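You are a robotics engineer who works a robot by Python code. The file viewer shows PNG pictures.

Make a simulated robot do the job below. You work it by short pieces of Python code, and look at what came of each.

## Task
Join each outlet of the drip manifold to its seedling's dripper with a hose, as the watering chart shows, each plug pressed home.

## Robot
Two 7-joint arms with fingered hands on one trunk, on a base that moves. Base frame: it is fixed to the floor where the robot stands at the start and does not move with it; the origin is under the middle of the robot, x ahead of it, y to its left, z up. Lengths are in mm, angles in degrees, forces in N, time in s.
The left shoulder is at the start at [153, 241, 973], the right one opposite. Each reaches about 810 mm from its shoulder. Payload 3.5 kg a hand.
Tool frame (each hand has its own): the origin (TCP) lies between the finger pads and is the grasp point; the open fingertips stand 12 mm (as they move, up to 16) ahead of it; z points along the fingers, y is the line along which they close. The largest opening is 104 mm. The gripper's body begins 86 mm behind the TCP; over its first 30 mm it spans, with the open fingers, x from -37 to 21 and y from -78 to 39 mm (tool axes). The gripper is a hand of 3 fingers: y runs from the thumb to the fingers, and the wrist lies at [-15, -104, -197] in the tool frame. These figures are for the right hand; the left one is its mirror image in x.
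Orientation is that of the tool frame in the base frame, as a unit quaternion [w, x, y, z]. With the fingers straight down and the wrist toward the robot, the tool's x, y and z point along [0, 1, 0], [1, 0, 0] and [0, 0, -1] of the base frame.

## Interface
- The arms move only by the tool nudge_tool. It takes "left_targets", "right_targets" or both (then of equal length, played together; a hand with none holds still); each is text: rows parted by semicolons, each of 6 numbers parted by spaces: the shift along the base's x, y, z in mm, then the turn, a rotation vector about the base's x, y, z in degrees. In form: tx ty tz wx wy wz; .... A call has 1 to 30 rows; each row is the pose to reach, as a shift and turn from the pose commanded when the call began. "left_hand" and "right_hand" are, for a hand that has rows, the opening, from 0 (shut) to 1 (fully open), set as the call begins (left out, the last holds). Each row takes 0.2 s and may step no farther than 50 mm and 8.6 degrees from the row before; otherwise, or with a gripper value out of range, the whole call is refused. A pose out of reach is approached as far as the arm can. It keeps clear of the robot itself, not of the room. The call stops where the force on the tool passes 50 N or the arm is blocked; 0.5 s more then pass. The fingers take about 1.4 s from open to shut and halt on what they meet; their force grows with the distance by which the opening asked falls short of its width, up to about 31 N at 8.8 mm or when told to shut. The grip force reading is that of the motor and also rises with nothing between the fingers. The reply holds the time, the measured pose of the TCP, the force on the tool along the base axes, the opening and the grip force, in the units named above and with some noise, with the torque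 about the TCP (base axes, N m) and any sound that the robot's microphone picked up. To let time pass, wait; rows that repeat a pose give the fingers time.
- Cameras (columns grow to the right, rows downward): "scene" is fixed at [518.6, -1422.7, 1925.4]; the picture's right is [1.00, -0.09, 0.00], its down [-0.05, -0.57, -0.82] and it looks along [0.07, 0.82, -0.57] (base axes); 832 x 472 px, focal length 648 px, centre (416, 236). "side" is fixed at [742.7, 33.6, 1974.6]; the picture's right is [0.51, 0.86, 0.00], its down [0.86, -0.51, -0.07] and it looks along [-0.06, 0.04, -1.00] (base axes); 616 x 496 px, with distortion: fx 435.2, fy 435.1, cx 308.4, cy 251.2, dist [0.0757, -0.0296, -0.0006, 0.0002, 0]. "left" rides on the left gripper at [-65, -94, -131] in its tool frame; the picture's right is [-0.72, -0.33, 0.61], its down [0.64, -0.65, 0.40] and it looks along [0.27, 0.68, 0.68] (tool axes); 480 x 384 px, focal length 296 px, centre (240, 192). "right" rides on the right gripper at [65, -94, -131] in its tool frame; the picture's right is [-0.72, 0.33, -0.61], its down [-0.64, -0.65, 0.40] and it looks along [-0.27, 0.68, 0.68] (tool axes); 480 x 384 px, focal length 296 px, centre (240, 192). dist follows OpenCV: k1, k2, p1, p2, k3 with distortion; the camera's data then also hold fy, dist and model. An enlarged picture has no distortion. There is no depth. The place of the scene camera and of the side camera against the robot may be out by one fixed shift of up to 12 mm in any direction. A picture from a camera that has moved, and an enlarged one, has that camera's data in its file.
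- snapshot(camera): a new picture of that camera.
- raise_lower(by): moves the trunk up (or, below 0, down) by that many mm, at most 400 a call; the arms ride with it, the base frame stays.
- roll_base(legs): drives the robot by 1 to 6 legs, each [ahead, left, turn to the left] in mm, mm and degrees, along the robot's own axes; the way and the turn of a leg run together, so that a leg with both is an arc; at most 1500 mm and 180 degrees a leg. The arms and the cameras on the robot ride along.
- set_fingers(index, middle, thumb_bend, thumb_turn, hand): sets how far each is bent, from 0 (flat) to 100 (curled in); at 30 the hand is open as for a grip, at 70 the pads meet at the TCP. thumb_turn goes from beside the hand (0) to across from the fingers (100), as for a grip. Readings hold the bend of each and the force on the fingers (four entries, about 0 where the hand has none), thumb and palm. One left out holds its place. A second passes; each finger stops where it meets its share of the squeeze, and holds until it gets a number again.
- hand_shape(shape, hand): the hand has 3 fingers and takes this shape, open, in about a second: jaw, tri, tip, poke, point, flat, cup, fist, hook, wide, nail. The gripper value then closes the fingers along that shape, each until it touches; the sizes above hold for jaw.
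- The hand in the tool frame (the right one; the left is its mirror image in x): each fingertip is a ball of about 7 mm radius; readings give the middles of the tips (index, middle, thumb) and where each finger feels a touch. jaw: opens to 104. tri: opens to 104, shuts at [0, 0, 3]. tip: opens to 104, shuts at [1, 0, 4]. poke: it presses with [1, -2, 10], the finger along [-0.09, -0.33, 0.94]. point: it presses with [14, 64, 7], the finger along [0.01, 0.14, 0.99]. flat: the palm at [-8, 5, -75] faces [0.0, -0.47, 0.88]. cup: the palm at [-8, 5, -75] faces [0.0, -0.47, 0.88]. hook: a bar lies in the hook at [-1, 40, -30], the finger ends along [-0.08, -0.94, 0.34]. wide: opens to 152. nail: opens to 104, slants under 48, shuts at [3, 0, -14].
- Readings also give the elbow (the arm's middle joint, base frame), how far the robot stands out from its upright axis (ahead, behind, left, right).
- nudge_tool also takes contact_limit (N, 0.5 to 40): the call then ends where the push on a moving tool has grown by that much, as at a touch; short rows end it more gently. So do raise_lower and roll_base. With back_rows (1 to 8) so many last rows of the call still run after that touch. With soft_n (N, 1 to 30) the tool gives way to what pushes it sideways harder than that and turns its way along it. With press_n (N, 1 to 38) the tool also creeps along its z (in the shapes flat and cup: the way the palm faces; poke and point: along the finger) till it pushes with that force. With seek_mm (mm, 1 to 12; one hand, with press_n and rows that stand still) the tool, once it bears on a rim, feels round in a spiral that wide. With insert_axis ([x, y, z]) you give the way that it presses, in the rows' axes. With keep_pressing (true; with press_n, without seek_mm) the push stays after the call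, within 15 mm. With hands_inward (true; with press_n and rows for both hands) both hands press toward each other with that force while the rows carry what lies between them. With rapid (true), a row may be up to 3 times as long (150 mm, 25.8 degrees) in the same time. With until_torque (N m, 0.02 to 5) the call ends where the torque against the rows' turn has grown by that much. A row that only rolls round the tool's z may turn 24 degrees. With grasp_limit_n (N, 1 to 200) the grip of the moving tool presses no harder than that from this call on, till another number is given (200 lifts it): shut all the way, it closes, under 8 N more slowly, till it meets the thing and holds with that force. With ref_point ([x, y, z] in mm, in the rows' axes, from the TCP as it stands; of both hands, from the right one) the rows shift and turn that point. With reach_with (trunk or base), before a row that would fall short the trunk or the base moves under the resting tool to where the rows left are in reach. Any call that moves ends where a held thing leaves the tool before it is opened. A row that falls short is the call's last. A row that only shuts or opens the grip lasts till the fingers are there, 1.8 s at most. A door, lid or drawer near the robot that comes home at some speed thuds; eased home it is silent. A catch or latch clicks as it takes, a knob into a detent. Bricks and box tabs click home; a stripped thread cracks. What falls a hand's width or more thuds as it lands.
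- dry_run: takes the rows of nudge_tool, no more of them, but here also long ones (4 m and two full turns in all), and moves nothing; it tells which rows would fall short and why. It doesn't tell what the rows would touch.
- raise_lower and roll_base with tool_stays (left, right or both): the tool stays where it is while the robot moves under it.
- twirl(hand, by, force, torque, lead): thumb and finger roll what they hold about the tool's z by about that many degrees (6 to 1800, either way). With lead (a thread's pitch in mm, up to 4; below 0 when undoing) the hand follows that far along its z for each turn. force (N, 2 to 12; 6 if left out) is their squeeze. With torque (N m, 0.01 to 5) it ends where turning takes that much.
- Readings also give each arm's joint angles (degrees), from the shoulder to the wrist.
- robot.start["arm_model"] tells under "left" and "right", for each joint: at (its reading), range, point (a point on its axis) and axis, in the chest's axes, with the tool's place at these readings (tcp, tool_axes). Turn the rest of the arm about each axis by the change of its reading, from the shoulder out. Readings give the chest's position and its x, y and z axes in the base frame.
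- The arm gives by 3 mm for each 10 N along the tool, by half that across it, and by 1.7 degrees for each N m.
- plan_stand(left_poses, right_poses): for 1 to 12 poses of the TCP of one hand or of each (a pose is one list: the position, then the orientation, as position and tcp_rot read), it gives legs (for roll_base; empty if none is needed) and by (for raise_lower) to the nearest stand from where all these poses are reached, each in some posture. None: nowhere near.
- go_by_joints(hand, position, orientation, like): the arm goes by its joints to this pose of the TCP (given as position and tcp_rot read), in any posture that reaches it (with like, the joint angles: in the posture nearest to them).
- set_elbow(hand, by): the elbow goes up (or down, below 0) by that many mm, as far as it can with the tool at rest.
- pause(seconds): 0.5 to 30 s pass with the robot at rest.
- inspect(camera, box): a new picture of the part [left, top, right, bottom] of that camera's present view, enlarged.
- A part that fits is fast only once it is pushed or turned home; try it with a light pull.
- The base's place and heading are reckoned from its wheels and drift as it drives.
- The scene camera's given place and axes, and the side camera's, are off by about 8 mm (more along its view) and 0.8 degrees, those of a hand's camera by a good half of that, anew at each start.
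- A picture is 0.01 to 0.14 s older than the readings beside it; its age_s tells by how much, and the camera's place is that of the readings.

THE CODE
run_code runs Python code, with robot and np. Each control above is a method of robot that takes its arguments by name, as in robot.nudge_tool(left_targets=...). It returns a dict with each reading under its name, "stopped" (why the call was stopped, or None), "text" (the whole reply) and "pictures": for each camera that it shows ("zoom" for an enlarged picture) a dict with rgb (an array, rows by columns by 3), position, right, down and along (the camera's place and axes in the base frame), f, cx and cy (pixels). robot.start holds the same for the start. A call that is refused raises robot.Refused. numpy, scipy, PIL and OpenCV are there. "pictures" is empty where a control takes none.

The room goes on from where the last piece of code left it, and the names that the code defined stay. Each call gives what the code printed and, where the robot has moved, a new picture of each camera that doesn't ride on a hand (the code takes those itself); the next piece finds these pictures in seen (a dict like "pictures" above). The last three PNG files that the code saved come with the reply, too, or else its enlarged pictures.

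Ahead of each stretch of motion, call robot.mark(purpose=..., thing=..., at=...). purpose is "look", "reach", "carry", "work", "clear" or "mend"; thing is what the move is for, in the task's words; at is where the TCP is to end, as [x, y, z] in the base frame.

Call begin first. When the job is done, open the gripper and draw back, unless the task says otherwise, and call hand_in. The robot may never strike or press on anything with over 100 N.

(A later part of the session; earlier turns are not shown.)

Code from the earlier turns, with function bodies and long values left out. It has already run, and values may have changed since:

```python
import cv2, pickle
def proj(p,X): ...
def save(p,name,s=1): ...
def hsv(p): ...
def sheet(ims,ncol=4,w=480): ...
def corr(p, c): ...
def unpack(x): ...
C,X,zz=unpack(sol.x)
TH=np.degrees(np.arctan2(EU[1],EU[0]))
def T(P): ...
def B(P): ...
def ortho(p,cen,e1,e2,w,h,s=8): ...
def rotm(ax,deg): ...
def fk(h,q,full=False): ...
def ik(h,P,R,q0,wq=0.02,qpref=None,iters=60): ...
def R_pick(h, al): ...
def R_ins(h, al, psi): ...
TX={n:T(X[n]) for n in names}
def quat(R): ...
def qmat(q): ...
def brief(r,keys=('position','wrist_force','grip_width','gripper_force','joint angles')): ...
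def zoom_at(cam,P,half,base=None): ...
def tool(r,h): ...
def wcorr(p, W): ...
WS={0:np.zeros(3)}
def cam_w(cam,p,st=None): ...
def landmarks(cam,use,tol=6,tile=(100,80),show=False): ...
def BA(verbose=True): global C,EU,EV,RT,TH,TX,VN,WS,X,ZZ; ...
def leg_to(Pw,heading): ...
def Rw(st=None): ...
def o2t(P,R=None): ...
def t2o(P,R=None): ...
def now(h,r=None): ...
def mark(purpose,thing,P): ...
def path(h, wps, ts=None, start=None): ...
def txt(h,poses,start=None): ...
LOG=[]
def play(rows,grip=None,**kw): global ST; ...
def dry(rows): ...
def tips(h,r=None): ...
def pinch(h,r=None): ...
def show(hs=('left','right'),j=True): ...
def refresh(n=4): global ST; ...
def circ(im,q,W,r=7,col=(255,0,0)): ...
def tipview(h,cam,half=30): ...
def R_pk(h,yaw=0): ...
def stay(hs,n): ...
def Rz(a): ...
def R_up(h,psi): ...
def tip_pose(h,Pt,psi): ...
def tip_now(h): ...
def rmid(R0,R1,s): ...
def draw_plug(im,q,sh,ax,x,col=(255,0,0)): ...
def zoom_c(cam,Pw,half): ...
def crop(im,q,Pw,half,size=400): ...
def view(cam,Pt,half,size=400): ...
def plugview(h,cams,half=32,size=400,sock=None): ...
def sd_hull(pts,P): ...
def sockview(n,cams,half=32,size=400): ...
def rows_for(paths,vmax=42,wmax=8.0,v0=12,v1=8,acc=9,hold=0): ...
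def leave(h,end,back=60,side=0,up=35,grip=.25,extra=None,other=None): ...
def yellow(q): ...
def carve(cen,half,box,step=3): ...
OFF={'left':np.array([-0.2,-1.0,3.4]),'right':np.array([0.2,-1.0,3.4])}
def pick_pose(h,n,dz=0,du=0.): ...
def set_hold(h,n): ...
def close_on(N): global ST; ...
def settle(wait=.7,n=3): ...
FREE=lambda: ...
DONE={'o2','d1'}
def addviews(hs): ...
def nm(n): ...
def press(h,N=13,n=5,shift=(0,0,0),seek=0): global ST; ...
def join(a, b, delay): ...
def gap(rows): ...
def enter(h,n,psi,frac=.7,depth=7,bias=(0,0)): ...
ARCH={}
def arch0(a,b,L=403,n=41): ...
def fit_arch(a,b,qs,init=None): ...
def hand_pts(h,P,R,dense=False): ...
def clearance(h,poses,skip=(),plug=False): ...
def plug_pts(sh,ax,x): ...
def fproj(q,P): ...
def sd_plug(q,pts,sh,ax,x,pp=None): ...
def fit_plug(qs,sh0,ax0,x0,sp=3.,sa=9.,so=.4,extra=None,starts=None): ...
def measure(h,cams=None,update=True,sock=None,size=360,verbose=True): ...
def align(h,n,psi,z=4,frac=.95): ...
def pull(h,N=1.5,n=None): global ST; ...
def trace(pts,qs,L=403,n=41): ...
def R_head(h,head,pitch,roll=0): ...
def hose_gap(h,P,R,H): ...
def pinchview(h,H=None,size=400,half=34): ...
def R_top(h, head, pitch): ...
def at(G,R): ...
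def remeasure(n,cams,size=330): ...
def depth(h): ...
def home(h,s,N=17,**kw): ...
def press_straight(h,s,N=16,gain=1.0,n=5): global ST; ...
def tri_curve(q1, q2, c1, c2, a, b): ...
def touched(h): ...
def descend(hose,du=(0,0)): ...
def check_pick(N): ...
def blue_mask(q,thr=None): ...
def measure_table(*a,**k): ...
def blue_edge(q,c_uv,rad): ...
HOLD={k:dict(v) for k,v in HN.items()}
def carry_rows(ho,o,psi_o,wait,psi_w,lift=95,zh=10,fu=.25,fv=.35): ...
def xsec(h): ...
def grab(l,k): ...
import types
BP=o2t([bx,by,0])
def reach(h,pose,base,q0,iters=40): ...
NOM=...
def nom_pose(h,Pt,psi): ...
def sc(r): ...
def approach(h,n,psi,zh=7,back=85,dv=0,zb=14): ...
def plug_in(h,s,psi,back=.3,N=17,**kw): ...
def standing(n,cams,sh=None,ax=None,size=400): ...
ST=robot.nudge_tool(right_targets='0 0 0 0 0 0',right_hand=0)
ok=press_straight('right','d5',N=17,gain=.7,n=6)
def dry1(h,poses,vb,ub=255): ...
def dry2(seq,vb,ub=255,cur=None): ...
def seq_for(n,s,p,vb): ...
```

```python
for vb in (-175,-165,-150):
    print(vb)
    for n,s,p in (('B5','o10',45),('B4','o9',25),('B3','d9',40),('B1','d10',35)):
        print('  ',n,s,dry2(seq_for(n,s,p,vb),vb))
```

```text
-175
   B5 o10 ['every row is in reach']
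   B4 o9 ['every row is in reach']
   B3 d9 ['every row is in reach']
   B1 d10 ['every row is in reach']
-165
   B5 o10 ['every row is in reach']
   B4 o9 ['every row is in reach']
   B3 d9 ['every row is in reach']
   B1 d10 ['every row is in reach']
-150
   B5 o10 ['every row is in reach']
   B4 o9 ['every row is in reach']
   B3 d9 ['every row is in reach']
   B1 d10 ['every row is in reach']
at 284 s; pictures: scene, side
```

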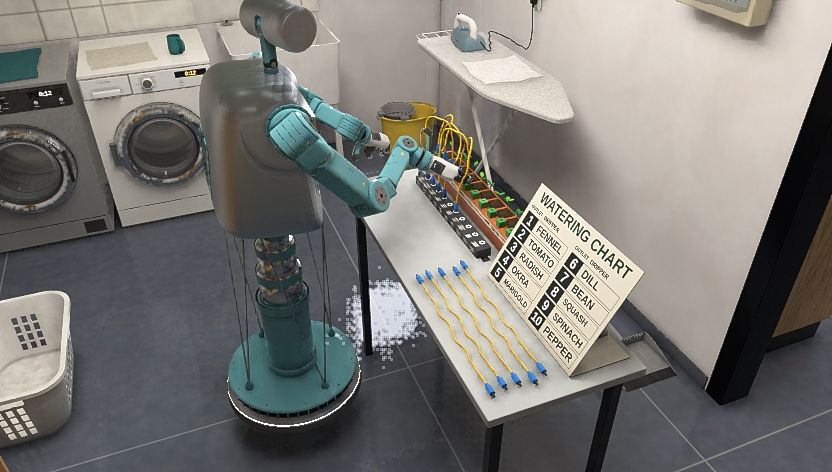

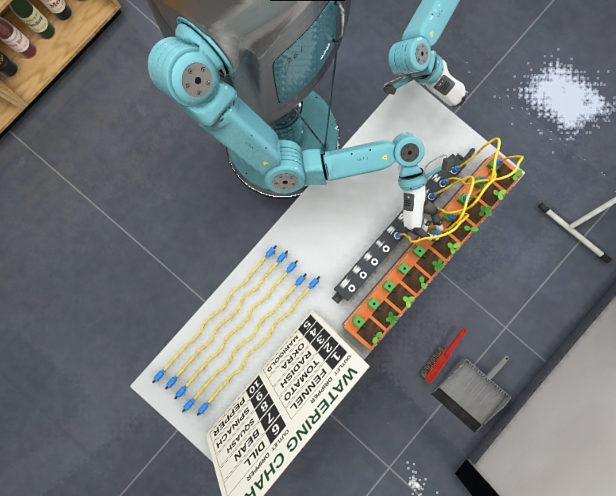

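```python
for vb in (-135,-120,-105,-90):
    print(vb)
    for n,s,p in (('B5','o10',45),('B4','d7',25),('B3','d7',15),('B2','d9',40),('B1','d10',35)):
        sq=seq_for(n,s,p,vb)
        if s[0]=='d': sq=sq[:4]+[(pick_pose('left','A1L',100)[0]+[80,-50,0],pick_pose('left','A1L')[1]),]*0+[((pick_pose('left','A1L',100)[0]+[80,-30,0],pick_pose('left','A1L')[1]),b) for a,b in sq[4:]]
        print('  ',n,s,p,dry2(sq,vb))
```

```text
-135
   B5 o10 45 ['every row is in reach']
   B4 d7 25 ["left hand would fall short: row 3 (row 3: the arm would meet the robot's body; short by 46.0 mm and 0.0 degrees; another posture of the arm reaches the last pose; with re", 'right hand would fall short: row 6 (row 6: joint 2 at its end (1 is at the shoulder); short by 8.0 mm and 0.0 degrees; the last pose is in reach with the trunk moved by -']
   B3 d7 15 ['right hand would fall short: row 6 (row 6: joint 2 at its end (1 is at the shoulder); short by 56.0 mm and 0.0 degrees; the last pose is in reach with the trunk moved by ']
   B2 d9 40 ['every row is in reach']
   B1 d10 35 ['left hand would fall short: row 2, 4 (row 2: joint 2, 6 at its end (1 is at the shoulder); short by 16.0 mm and 0.0 degrees; another posture of the arm reaches the last p']
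-120
   B5 o10 45 ['left hand would fall short: row 3, 4 (row 3: joint 2 at its end (1 is at the shoulder); short by 42.0 mm and 0.0 degrees; another posture of the arm reaches the last pose']
   B4 d7 25 ['left hand would fall short: row 2, 3, 4 (row 2: joint 2 at its end (1 is at the shoulder); short by 15.0 mm and 0.0 degrees; another posture of the arm reaches the last p']
   B3 d7 15 ["left hand would fall short: row 3 (row 3: the arm would meet the robot's body; short by 22.0 mm and 0.0 degrees; another posture of the arm reaches the last pose; with re", 'right hand would fall short: row 6 (row 6: joint 2, 7 at its end (1 is at the shoulder); short by 36.0 mm and 0.0 degrees; the last pose is in reach with the trunk moved ']
   B2 d9 40 ["left hand would fall short: row 3 (row 3: the arm would meet the robot's body; short by 10.0 mm and 0.0 degrees; another posture of the arm reaches the last pose; with re"]
   B1 d10 35 ['left hand would fall short: row 2, 3, 4 (row 2: joint 2, 6 at its end (1 is at the shoulder); short by 31.0 mm and 0.0 degrees; another posture of the arm reaches the las']
-105
   B5 o10 45 ['left hand would fall short: row 2, 3, 4 (row 2: joint 2 at its end (1 is at the shoulder); short by 17.0 mm and 0.0 degrees; another posture of the arm reaches the last p']
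   B4 d7 25 ['left hand would fall short: row 2, 3, 4 (row 2: joint 2 at its end (1 is at the shoulder); short by 30.0 mm and 0.0 degrees; another posture of the arm reaches the last p']
   B3 d7 15 ['left hand would fall short: row 2, 3, 4 (row 2: joint 2, 6 at its end (1 is at the shoulder); short by 10.0 mm and 0.0 degrees; another posture of the arm reaches the las', 'right hand would fall short: row 6 (row 6: joint 2, 7 at its end (1 is at the shoulder); short by 17.0 mm and 0.0 degrees; the last pose is in reach with the trunk moved ']
   B2 d9 40 ['left hand would fall short: row 2, 3, 4 (row 2: joint 2, 6 at its end (1 is at the shoulder); short by 17.0 mm and 0.0 degrees; another posture of the arm reaches the las']
   B1 d10 35 ['left hand would fall short: row 2, 3, 4 (row 2: joint 2, 6 at its end (1 is at the shoulder); short by 46.0 mm and 0.0 degrees; another posture of the arm reaches the las']
-90
   B5 o10 45 ['left hand would fall short: row 2, 3, 4 (row 2: joint 2 at its end (1 is at the shoulder); short by 31.0 mm and 0.0 degrees; another posture of the arm reaches the last p']
   B4 d7 25 ['left hand would fall short: row 2, 3, 4, 5 (row 2: joint 2 at its end (1 is at the shoulder); short by 45.0 mm and 0.0 degrees; another posture of the arm reaches the las']
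   B3 d7 15 ['left hand would fall short: row 2, 3, 4 (row 2: joint 2, 6 at its end (1 is at the shoulder); short by 25.0 mm and 0.0 degrees; another posture of the arm reaches the las']
   B2 d9 40 ['left hand would fall short: row 2, 3, 4 (row 2: joint 2, 6 at its end (1 is at the shoulder); short by 31.0 mm and 0.0 degrees; another posture of the arm reaches the las']
   B1 d10 35 ['left hand would fall short: row 2, 3, 4, 5 (row 2: joint 2, 6 at its end (1 is at the shoulder); short by 61.0 mm and 0.0 degrees; another posture of the arm reaches the ']
at 284 s; pictures: scene, side
```

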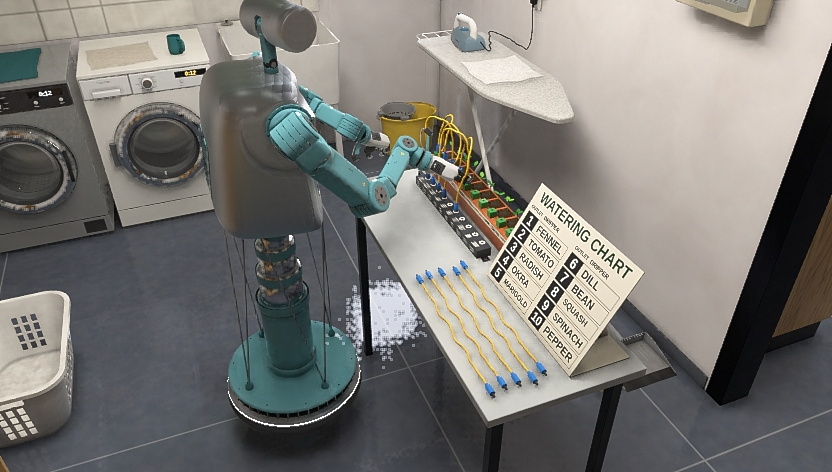

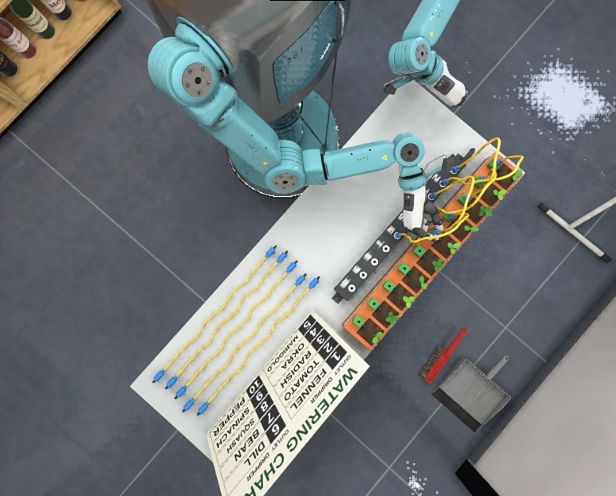

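```python
VB=-168; dvb=BP[1]-VB
def hover(h,n,dz=48,du=0,dv=0):
    P,R=pick_pose(h,n,dz); return P+[du,dv,0],R
EL=hover('left','B5L',52,-12,dvb); ER=hover('right','B5R',52,-12,dvb)
P,R=now('right'); zb=-R[:,2].copy(); zb[2]=0; zb/=np.linalg.norm(zb)
wps=[(P+zb*20+[0,0,5],R),(P+zb*95+[0,0,22],R),(P+zb*135+[0,-70,30],rmid(R,ER[1],.12)),ER]
ra=rows_for({'right':path('right',wps)},v0=8); ra['right']=[(P,R)]*2+ra['right']
rb=rows_for({'left':path('left',[EL])},vmax=32)
rows=join(ra,rb,len(ra['right'])-len(rb['left'])); print(len(rows['left']),gap(rows),clearance('right',rows['right'],skip=('d5',)),clearance('left',rows['left']))
tx=dry(rows); print(tx[:200])
if 'every row' in tx and min(gap(rows))>20:
    mark('clear','let go of the RADISH plug and turn toward the next hose',ER[0])
    play(rows,grip={'right':.24}); settle(); show()
    ims=sockview('d5',['scene','side'])+sockview('o3',['scene','side']); save(sheet(ims,4,360),'m.png')
```

```text
23 [84, 84, 78, 68, 57, 52, 81, 122, 157, 190, 220, 241, 260, 262, 254, 239, 224, 206, 186, 165, 143, 126, 115] {'hose o6': (10, 'middle', 3), 'hose o4': (-1, 'thumb', 0)} {}
every row is in reach
left fingertips at the last pose, as now bent (base frame): [[652.0, 366.0, 861.0], [635.0, 336.0, 907.0], [613.0, 354.0, 861.0]]
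right fingertips at the last pose, as now bent (
t 289.6 stopped None {}
  l pinch [712.3 157.7 860.5] F [0.2 0.8 0.5] w 27.8 g 0.1 tips [[0.9, 19.5, 3.6], [-0.2, -20.9, 2.3]] q [52, -12, -78, 72, -7, -110, 54]
  r pinch [ 707.4 -271.2  862.1] F [-1.2  0.1  0.8] w 26.2 g 0.1 tips [[0.6, 20.6, 4.3], [-0.9, -21.1, 2.8]] q [30, 67, -53, 114, 7, -72, 45]
at 290 s; pictures: scene, side, m.png
```

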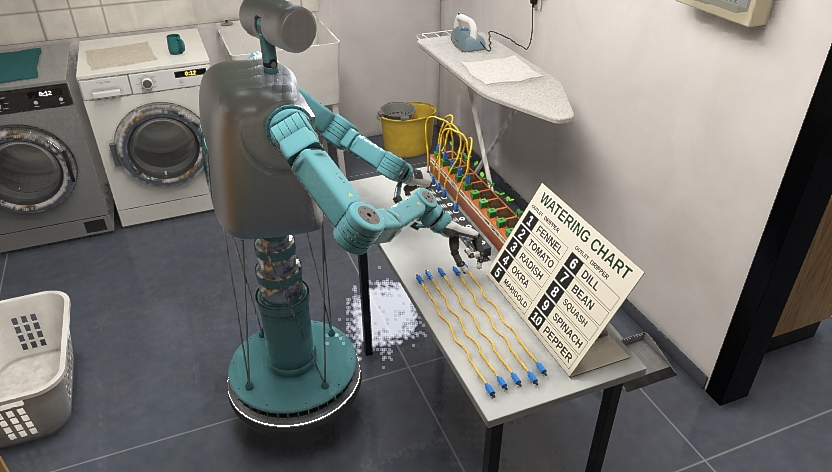

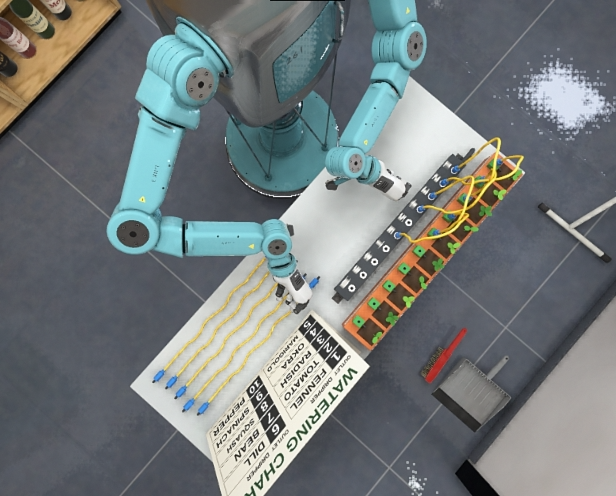

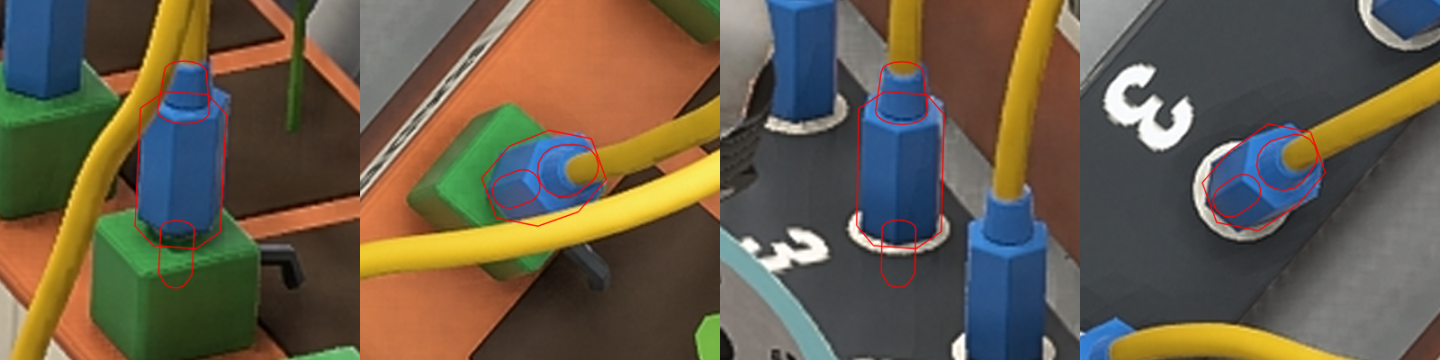

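```python
ims=[]
for n in ('d5','d4','d3','o3','o6'):
    DONE.discard(n)
    try: S,im=standing(n,['scene','side'],sh=TX[n]+[0,0,.5]); ims+=im[:1]
    finally: DONE.add(n)
raw=[view('scene',TX[n]+[0,0,6],20,400)['rgb'] for n in ('d5','d4','d3','o3','o6')]
save(sheet(ims+raw,5,360),'m.png')
```

```text
cost 43 rivals [(9, 1.7), (9, 1.7)]
d5 views 2 shoulder [-0.2  0.3  2.7] tip [-0.2  0.7 -8.3] axis deg [-0.2  2.4] hex dir 51.06233575335506 sd [0.3 0.5 0.6 0.5 0.4 1.2]
Traceback (most recent call last):
  File "code134", line 4, in standing
    qs=[q for q in (view(c,sh-12*ax,30,size) for c in cams) if q is not None]
                   ^^^^^^^^^^^^^^^^^^^^^^^^^^^^^^^^^^^^^^^^
  File "code134", line 4, in <genexpr>
    qs=[q for q in (view(c,sh-12*ax,30,size) for c in cams) if q is not None]
                    ~~~~^^^^^^^^^^^^^^^^^^^^
  File "code23", line 25, in view
    Pw=B(Pt); p=zoom_c(cam,Pw,half)
                ~~~~~~^^^^^^^^^^^^^
  File "code23", line 14, in zoom_c
    base=cam_w(cam,robot.snapshot(camera=cam)['pictures'][cam]) if cam in('left','right') else corr(S[cam],C[cam])
                                                                                                    ~^^^^^
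TypeError: tuple indices must be integers or slices, not str
at 290 s; pictures: 1232_zoom.png, 1233_zoom.png
```

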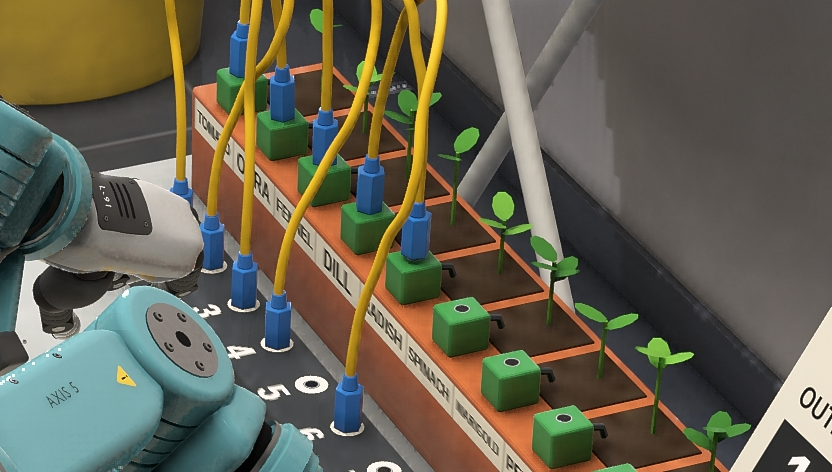

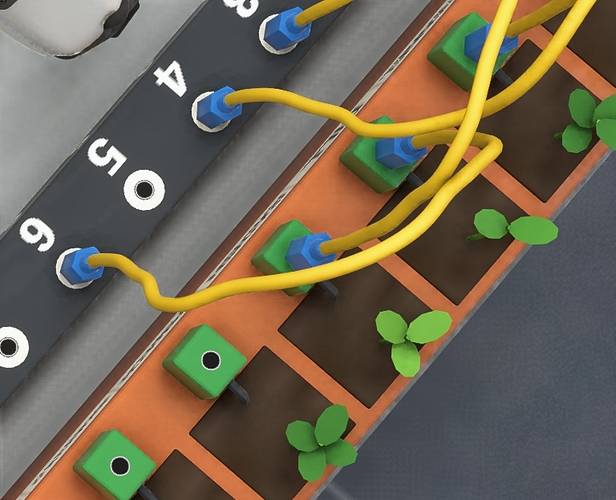

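```python
import dis,builtins
def gnames(co):
    r={i.argval for i in dis.get_instructions(co) if i.opname=='LOAD_GLOBAL'}
    for c in co.co_consts:
        if hasattr(c,'co_code'): r|=gnames(c)
    return r
use={}
for k_,v_ in list(globals().items()):
    if isinstance(v_,types.FunctionType) and v_.__module__==pinch.__module__:
        for g_ in gnames(v_.__code__):
            if not hasattr(builtins,g_) and not isinstance(globals().get(g_),(types.FunctionType,types.ModuleType)): use.setdefault(g_,[]).append(k_)
for g_,f_ in sorted(use.items()): print(g_,type(globals().get(g_)).__name__,f_[:6])
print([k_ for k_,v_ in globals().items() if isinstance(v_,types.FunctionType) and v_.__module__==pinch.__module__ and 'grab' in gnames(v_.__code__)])
```

```text
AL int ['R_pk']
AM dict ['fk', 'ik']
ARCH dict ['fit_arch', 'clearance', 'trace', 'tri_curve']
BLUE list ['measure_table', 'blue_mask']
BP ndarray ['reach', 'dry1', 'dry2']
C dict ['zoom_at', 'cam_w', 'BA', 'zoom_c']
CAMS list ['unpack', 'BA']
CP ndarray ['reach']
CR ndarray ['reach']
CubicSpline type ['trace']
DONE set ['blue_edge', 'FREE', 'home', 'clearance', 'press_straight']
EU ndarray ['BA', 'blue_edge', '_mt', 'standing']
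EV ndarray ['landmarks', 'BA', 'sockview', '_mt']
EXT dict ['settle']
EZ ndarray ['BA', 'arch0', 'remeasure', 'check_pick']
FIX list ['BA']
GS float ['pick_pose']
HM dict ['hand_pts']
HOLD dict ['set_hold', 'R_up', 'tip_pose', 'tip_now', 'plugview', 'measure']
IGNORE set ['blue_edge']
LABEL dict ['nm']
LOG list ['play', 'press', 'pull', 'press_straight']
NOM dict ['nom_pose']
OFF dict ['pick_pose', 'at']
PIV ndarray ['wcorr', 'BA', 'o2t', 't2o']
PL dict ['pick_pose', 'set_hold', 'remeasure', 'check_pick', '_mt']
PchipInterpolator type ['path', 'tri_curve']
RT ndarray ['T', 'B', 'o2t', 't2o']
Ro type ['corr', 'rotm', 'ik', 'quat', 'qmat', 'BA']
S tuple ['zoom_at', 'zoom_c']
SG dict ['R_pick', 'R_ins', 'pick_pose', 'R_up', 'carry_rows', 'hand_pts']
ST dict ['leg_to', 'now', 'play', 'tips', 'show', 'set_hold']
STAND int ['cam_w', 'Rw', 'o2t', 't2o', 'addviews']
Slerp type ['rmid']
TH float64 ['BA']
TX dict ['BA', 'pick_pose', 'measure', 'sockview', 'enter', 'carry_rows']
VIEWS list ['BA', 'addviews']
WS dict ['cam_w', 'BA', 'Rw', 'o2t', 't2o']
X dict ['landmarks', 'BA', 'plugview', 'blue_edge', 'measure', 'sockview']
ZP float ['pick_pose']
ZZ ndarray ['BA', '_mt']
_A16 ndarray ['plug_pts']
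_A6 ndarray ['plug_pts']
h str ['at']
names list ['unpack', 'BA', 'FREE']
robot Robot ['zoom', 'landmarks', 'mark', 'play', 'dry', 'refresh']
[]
at 290 s; pictures: none, as the robot has not moved
```

```python
S=robot.start['pictures']; names=list(X.keys()); print(len(names),S.keys())
def seat(ns,cams=('scene','side'),name='m.png'):
    ims=[];raw=[]
    for n_ in ns:
        was=n_ in DONE; DONE.discard(n_)
        try: r_,im=standing(n_,list(cams),sh=TX[n_]+[0,0,.5]); ims+=im[:1]
        finally:
            if was: DONE.add(n_)
        raw.append(view(cams[0],TX[n_]+[0,0,6],20,400)['rgb'])
    save(sheet(ims+raw,len(ns),min(360,1800//len(ns))),name)
seat(('d1','d2','d3','d4','d5'),name='m.png'); seat(('o1','o2','o3','o4','o6'),name='n.png')
```

```text
40 dict_keys(['scene', 'right', 'left', 'side'])
  cost 46 rivals [(2, 3.6), (2, 3.6)]
d1 views 2 shoulder [1.5 3.5 0. ] tip [  2.4   5.2 -10.8] axis deg [4.8 9.2] hex dir 57.32483635389563 sd [0.3 0.6 0.7 0.7 0.5 1.8]
  cost 42 rivals []
d2 views 2 shoulder [-0.2 -0.3  0.9] tip [  0.4   0.4 -10. ] axis deg [3.2 3.3] hex dir 10.562469410724184 sd [0.3 0.6 0.6 0.6 0.3 0.8]
  cost 53 rivals []
d3 views 2 shoulder [-0.   0.4 -0.1] tip [  0.1   0.6 -11.1] axis deg [0.8 0.9] hex dir 8.678024532239561 sd [0.3 0.6 0.7 0.6 0.3 0.8]
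  cost 35 rivals [(8, 1.3), (8, 1.3)]
d4 views 2 shoulder [-0.1 -0.1  0.4] tip [ -0.6  -0.3 -10.6] axis deg [-2.2 -0.7] hex dir 17.611747070900172 sd [0.3 0.6 0.7 1.4 0.7 1.3]
  cost 42 rivals [(9, 1.6), (9, 1.6)]
d5 views 2 shoulder [-0.2  0.3  2.7] tip [-0.2  0.7 -8.3] axis deg [-0.2  2.4] hex dir 51.11381349313612 sd [0.3 0.5 0.6 0.5 0.4 1.2]
  cost 34 rivals [(12, 6.3), (12, 6.3)]
o1 views 2 shoulder [ 0.2  0.6 -0.6] tip [  0.2   0.4 -11.6] axis deg [-0.1 -0.8] hex dir 57.446683729464425 sd [0.3 0.6 0.7 0.6 0.4 1.5]
  cost 45 rivals []
o2 views 2 shoulder [-0.1  0.3  1.2] tip [-0.1  0.1 -9.8] axis deg [-0.  -1.4] hex dir 2.1359688815312197 sd [0.3 0.6 0.7 0.5 0.3 1.1]
  cost 33 rivals []
o3 views 2 shoulder [-0.   0.2  1. ] tip [ -0.1   0.1 -10. ] axis deg [-0.3 -0.5] hex dir 0.7641185084904208 sd [0.3 0.5 0.6 0.5 0.3 0.8]
  cost 36 rivals []
o4 views 2 shoulder [0.2 0.1 0.8] tip [  0.3   0.1 -10.2] axis deg [ 0.3 -0. ] hex dir 9.824002038599637 sd [0.3 0.5 0.6 0.4 0.3 0.7]
  cost 37 rivals [(8, 1.7), (8, 1.7)]
o6 views 2 shoulder [0.  0.6 0.8] tip [ -0.2   0.6 -10.2] axis deg [-1.1  0.2] hex dir 54.912725434418874 sd [0.3 0.5 0.6 0.4 0.3 1. ]
at 290 s; pictures: m.png, n.png
```

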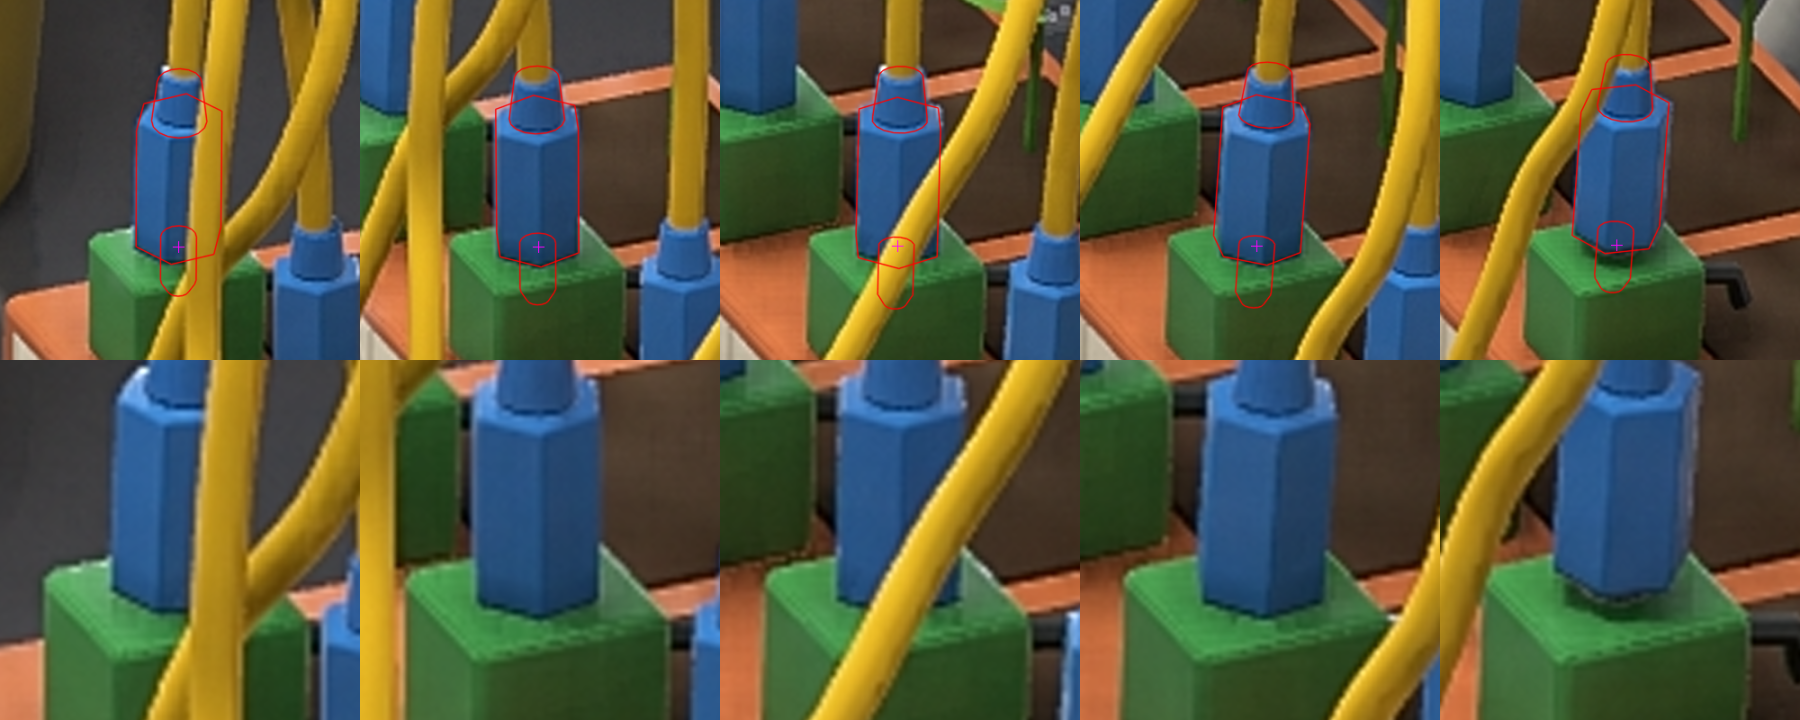

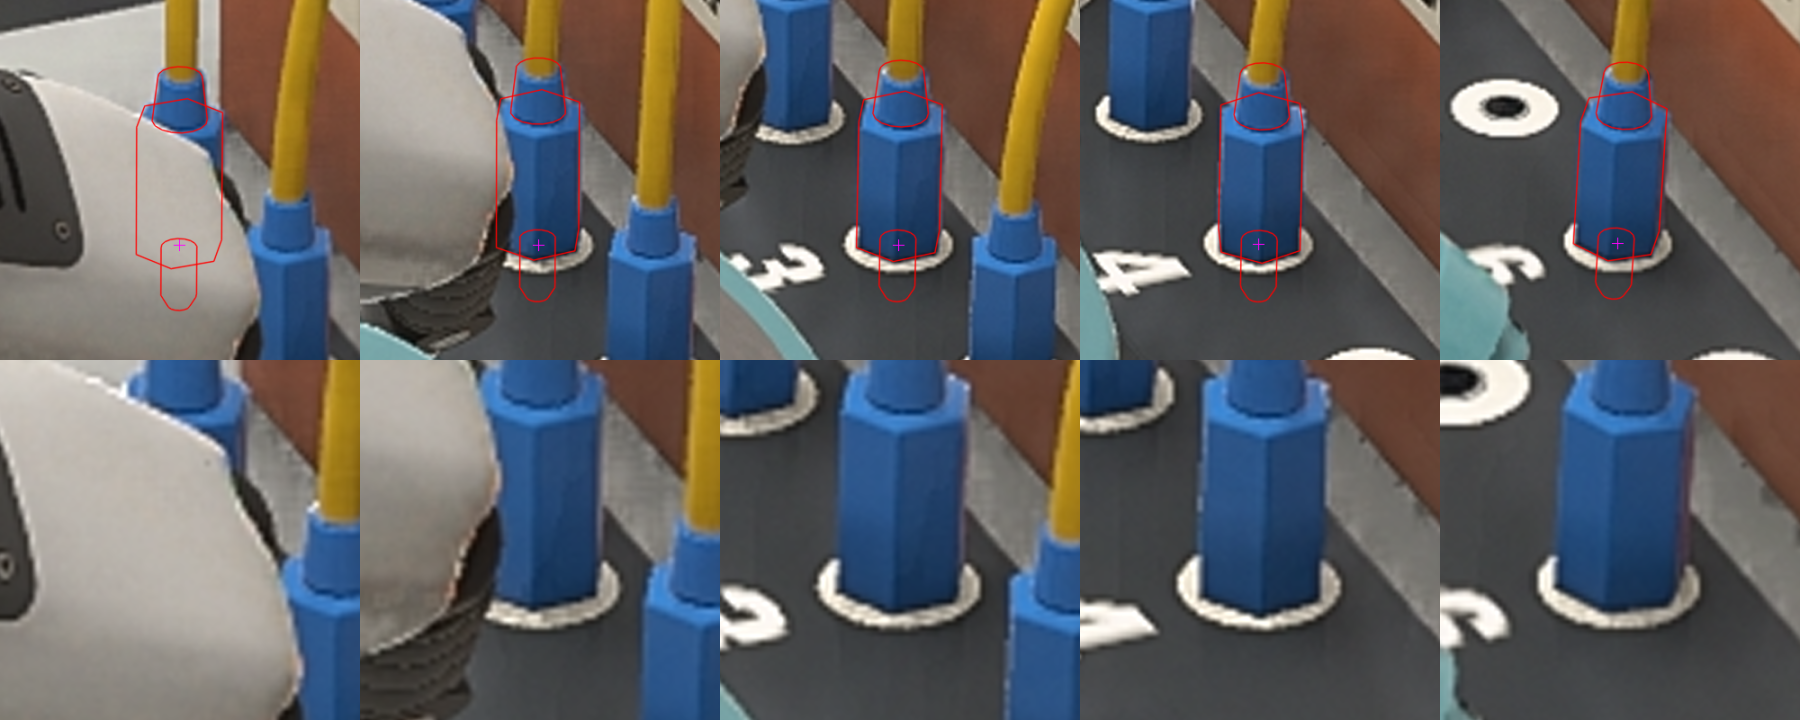

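```python
for l in LOG:
    if 'snap' in l or 'mean force' in l:
        t_=float(grab(l,'time_s')); 
        hs_=[h_ for h_ in ('left','right') if abs(eval(grab(l,h_+'_wrist_force'))[2])>1.0]
        print(t_,grab(l,'heard'),[(h_[0],eval(grab(l,h_+'_position'))[2],grab(l,h_+'_wrist_force'),grab(l,h_+'_mean force')) for h_ in hs_])
qs=[view(c,[835,120,950],190,700) for c in ('scene','side')]
save(sheet([q['rgb'] for q in qs],2,700),'a.png')
```

```text
38.2 None [('l', 811.1, '[-0.4, 0.2, 2.9]', '[-0.35, 0.06, 2.7]')]
51.4 snap [('r', 845.0, '[-1.3, -0.2, 3.0]', '[-0.31, -0.68, 6.16]')]
83.5 None [('l', 908.7, '[-1.0, 0.6, 6.5]', '[-2.1, -0.52, 5.89]')]
84.8 snap [('l', 904.3, '[-3.7, 1.2, 11.8]', '[-1.96, 1.31, 9.54]')]
86.2 None [('l', 906.3, '[-0.4, 0.3, -5.6]', '[-0.54, 0.93, -1.96]')]
120.0 None [('r', 848.1, '[-6.2, -1.8, 4.9]', '[-2.2, 0.63, 5.67]')]
121.5 snap [('r', 843.9, '[-5.8, -0.3, 10.4]', '[-5.89, -0.94, 10.71]')]
122.6 None [('r', 845.5, '[-3.6, 0.9, -5.3]', '[-3.55, 0.63, -0.17]')]
131.2 None [('l', 909.6, '[-3.3, 2.2, 12.4]', '[-2.42, 1.13, 8.14]')]
132.2 snap [('l', 905.2, '[-2.9, 0.1, 14.3]', '[-2.22, 0.53, 10.5]')]
133.4 None [('l', 908.6, '[-1.7, -3.2, -8.1]', '[-0.52, -1.05, -0.05]')]
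153.0 snap [('r', 847.9, '[0.1, -0.1, 10.4]', '[-0.59, 0.31, 9.16]')]
155.0 None [('r', 847.8, '[0.8, 4.1, -2.7]', '[1.0, 3.8, -1.26]')]
208.2 None [('l', 911.6, '[0.7, 2.3, 15.1]', '[1.52, 1.6, 13.09]')]
209.7 snap [('l', 907.1, '[1.1, 1.2, 15.0]', '[1.84, 0.7, 12.55]')]
210.8 None [('l', 909.4, '[4.1, -2.3, -4.7]', '[3.3, -0.81, 1.35]')]
228.2 snap [('l', 846.3, '[-1.6, -1.3, 10.3]', '[-1.2, -0.64, 9.0]')]
229.3 None [('l', 848.5, '[0.5, -2.6, -3.8]', '[0.6, -1.8, -0.8]')]
240.9 snap [('r', 908.8, '[0.6, -1.2, 10.6]', '[0.12, -1.4, 9.26]')]
242.2 None [('r', 909.6, '[0.4, 0.4, -6.1]', '[0.48, 0.22, -1.84]')]
260.3 None [('l', 850.7, '[-2.2, -1.4, 14.2]', '[-1.8, -0.78, 12.44]')]
264.4 snap [('l', 846.2, '[-3.5, 0.4, 16.9]', '[-2.63, -0.46, 14.85]')]
265.6 None [('l', 848.1, '[1.4, -3.2, -5.5]', '[-0.05, -1.86, 1.12]')]
277.3 None [('r', 900.0, '[-7.1, -5.1, 10.8]', '[-6.98, -3.65, 8.47]')]
281.0 None []
282.4 snap [('r', 908.2, '[-1.5, -1.6, 12.0]', '[1.15, -0.86, 10.3]')]
283.7 None [('r', 913.0, '[-1.4, 2.1, -2.1]', '[-0.1, 0.64, 1.8]')]
at 290 s; pictures: a.png
```

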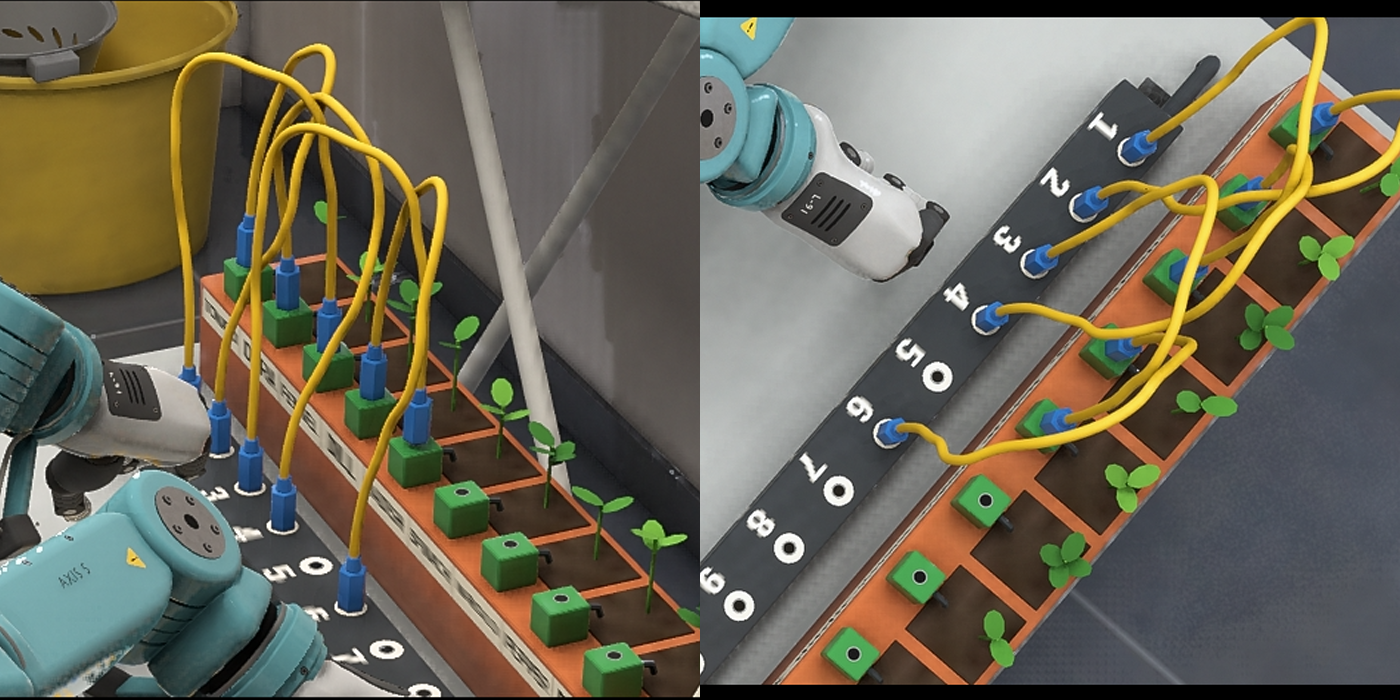

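```python
DONE.discard('d5')
qs=[view(c,[835,120,950],190,900) for c in ('scene','side')]
k9=900/700
c1=np.array([(252,430),(256,330),(262,240),(272,160),(300,128),(345,132),(385,155),(415,195),(424,250),(422,320),(421,385)])*k9
c2=np.array([(352,255),(400,220),(450,192),(490,181),(515,200),(510,240),(490,290),(475,335),(445,368),(410,398),(374,420)])*k9
tri_curve(qs[0],qs[1],c1,c2,'o3','d5')
fit_arch('o6','d4',qs,ARCH['o6']); fit_arch('o4','d2',qs,ARCH['o4'])
def archview(qs,name='a.png',keys=None):
    ims=[]
    for q in qs:
        im=q['rgb'].copy()
        for a_ in keys or ARCH:
            for uv in proj(q,B(ARCH[a_])): cv2.circle(im,(int(uv[0]),int(uv[1])),2,(255,0,0),-1)
        ims.append(im)
    save(sheet(ims,2,800),name)
archview(qs)
for a_ in ('o3','o4','o6'): print(a_,np.round(ARCH[a_][::4]).astype(int).tolist())
for h in ('left','right'):
    HOLD[h]=dict(NOM[h])
    for psi in ((-20,-10,0,10) if h=='left' else (8,12,17)):
        A=approach(h,'d5',psi,zh=-9,zb=0)
        rb=rows_for({h:path(h,[A[1],A[2]],start=A[0])},vmax=10)
        print(h,psi,clearance(h,rb[h]))
```

```text
o3 [[809, 192, 862], [811, 191, 903], [812, 192, 943], [816, 201, 982], [826, 214, 1019], [840, 193, 1047], [854, 156, 1051], [866, 120, 1040], [869, 105, 1004], [874, 109, 964], [870, 105, 925]]
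o4 [[809, 145, 862], [812, 141, 901], [834, 145, 935], [852, 143, 971], [865, 153, 1007], [868, 176, 1039], [864, 213, 1050], [861, 249, 1036], [856, 269, 1002], [864, 280, 964], [870, 280, 925]]
o6 [[809, 53, 862], [814, 51, 902], [822, 44, 941], [830, 32, 979], [834, 35, 1019], [851, 53, 1050], [864, 88, 1057], [868, 122, 1036], [873, 144, 1003], [873, 158, 965], [870, 163, 925]]
left -20 {'hose o6': (-14, 'thumb', 8), 'hose o3': (7, 'index', 8)}
left -10 {'hose o6': (-3, 'thumb', 8), 'hose o4': (9, 'middle', 8), 'hose o3': (7, 'index', 8)}
left 0 {'hose o4': (1, 'middle', 7), 'hose o6': (7, 'thumb', 8), 'hose o3': (7, 'index', 8)}
left 10 {'hose o4': (-7, 'middle', 6), 'hose o3': (7, 'index', 8)}
right 8 {'hose o6': (13, 'middle', 6), 'hose o4': (0, 'thumb', 8), 'hose o3': (7, 'index', 8)}
right 12 {'hose o6': (8, 'middle', 5), 'hose o4': (3, 'thumb', 8), 'hose o3': (7, 'index', 8)}
right 17 {'hose o6': (2, 'middle', 5), 'hose o3': (7, 'index', 8), 'hose o4': (7, 'thumb', 8)}
at 290 s; pictures: a.png
```

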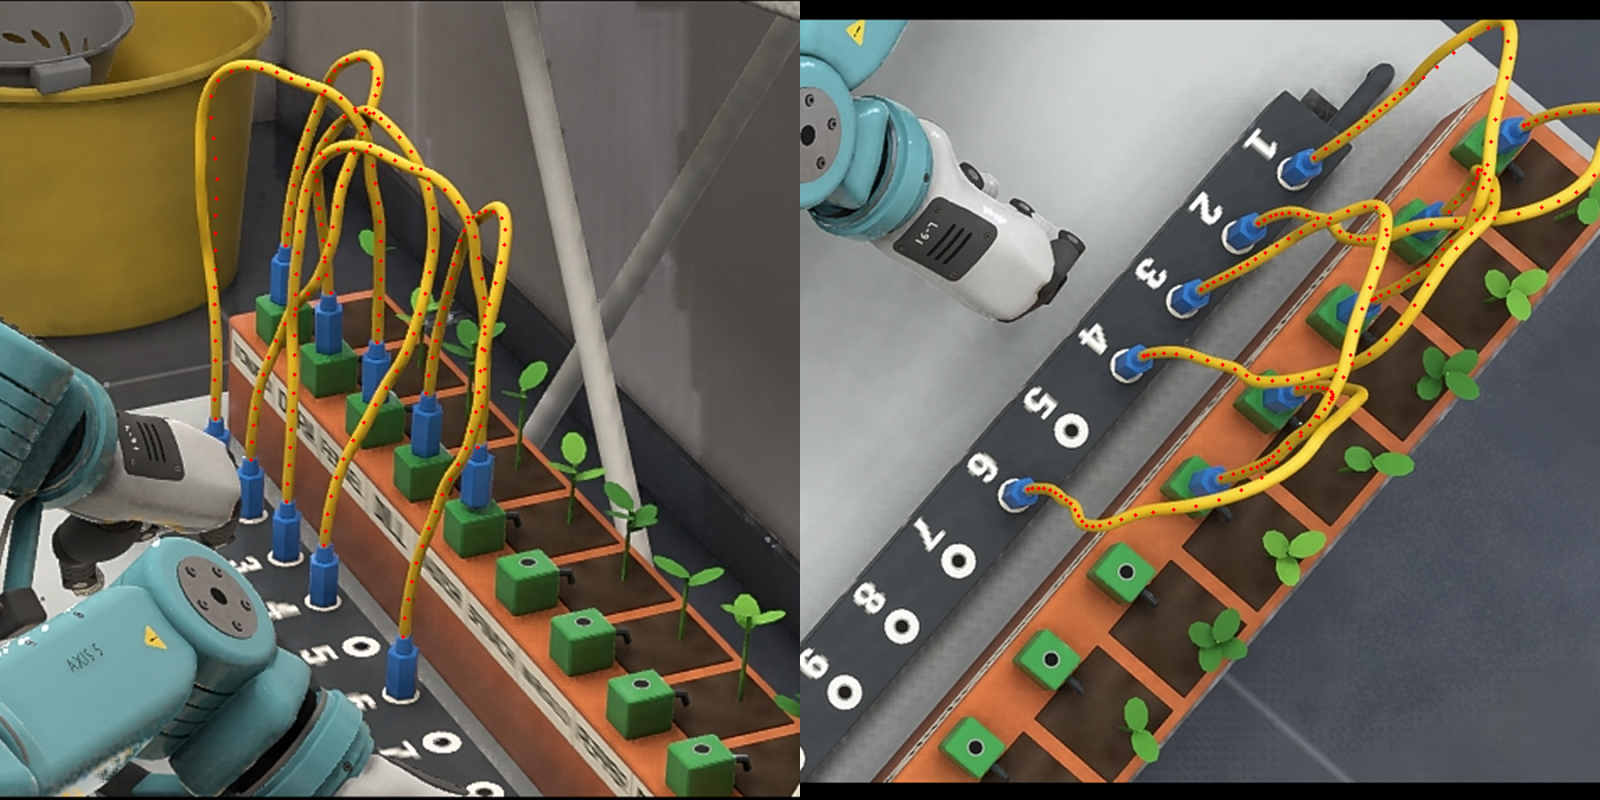

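```python
h='left'; psi=0; Rn=R_up(h,psi); hd=np.array([1.,0,0])
G=TX['d5']+[-.2,-.2,2.3+15.5]+hd*.5; Pn=G-Rn@OFF[h]
P,R=now(h)
wps=[(P+[5,-15,35],rmid(R,Rn,.35)),(Pn-hd*105+[0,0,8],Rn),(Pn-hd*35+[0,0,3],Rn),(Pn,Rn)]
ra=rows_for({h:path(h,wps)},vmax=40,v0=10,v1=3,acc=6)
rows={'left':ra['left'],'right':[now('right')]*len(ra['left'])}
print(len(ra[h]),gap(rows),clearance(h,ra[h])); print(dry(ra)[:300])
for P_,R_ in ra[h][::4]: print(sc(reach(h,(P_,R_),(BP[0],BP[1],0),ST[h+'_joint angles'])),end=' ')
```

```text
23 [119, 119, 117, 115, 114, 114, 113, 110, 109, 108, 107, 101, 95, 87, 79, 71, 61, 59, 64, 72, 79, 85, 88] {'hose o4': (2, 'middle', 20), 'hose o6': (7, 'thumb', 22), 'hose o3': (7, 'index', 22)}
left hand would fall short: row 14, 15, 16, 17, 18, 19, 20, 21, 22, 23 (row 14: joint 6, 7 at its end (1 is at the shoulder); short by 3.0 mm and 5.0 degrees; no clear posture reaches the last pose from here; it does with the base 71.0 mm ahead and -71.0 to the left; it does with the tool turned by 
6 5 2 -12 -66 -135
at 290 s; pictures: scene, side
```

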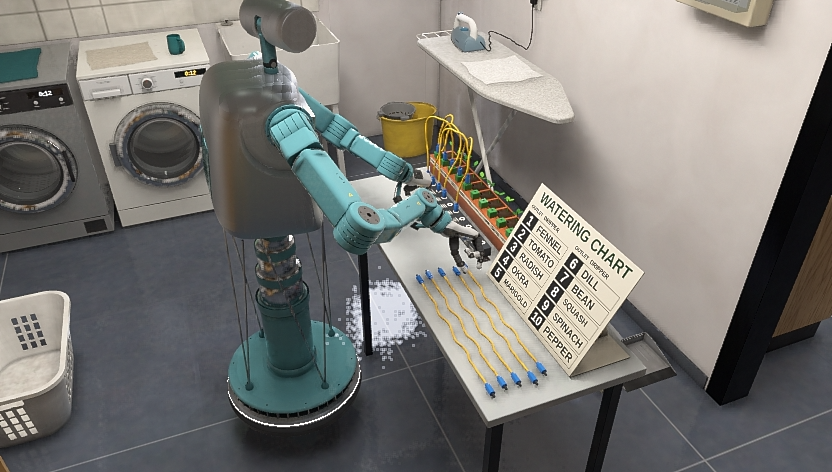

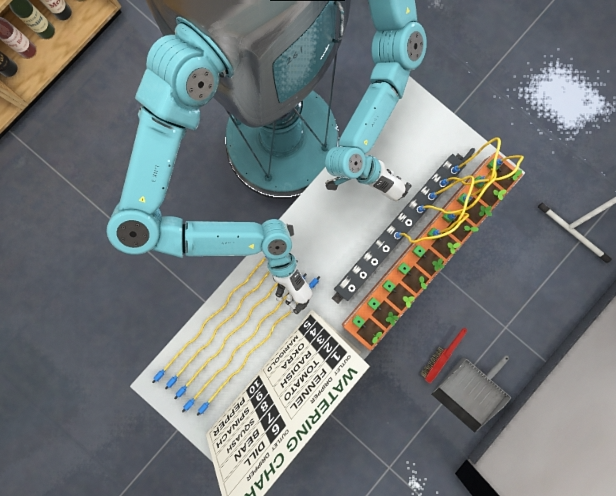

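```python
tgt=t2o([255,VB,0]); leg=leg_to(tgt,TH-WS[1][2]); print(tgt,leg)
mark('reach','the right-hand row of hoses',now('right')[0]-[0,dvb,0])
ST=robot.roll_base(legs=[leg]); LOG.append(ST['text']); print(ST['stopped'],ST['robot x, y, heading'],ST['time_s'])
STAND=2; WS[2]=WS[1].copy(); settle(); show()
Bn=[n_ for n_ in names if n_[0]=='B']
for h in ('left','right'):
    base,out=landmarks(h,FREE()+Bn,tol=12,show=h+'.png'); print(h,[(n_,np.round(e_,1).tolist()) for n_,p_,uv_,e_ in out])
    globals()['out_'+h]=out
```

```text
[295.  -88.8   0. ] [3.0523523008721134, -344.66153179642123, 0.4558885266156345]
None [290.2, -90.1, 18.0] 292.2
t 292.2 stopped None {}
  l pinch [ 714.9 -184.6  861.5] F [-0.5  0.6 -0.8] w 27.8 g 0.1 tips [[0.9, 19.5, 3.6], [-0.2, -20.9, 2.3]] q [52, -12, -78, 72, -7, -110, 54]
  r pinch [ 710.8 -615.3  863.4] F [ 0.1 -0.3  0.3] w 26.2 g 0.1 tips [[0.6, 20.6, 4.3], [-0.9, -21.1, 2.8]] q [31, 67, -53, 114, 7, -72, 45]
left [('o9', [-1.0, 3.1]), ('B4L', [-0.6, 3.7]), ('B5L', [-1.0, 3.4]), ('B3L', [-0.7, 4.6])]
right [('B5R', [-3.1, 2.1]), ('B4R', [-3.7, 3.8])]
at 292 s; pictures: scene, side, left.png, right.png
```

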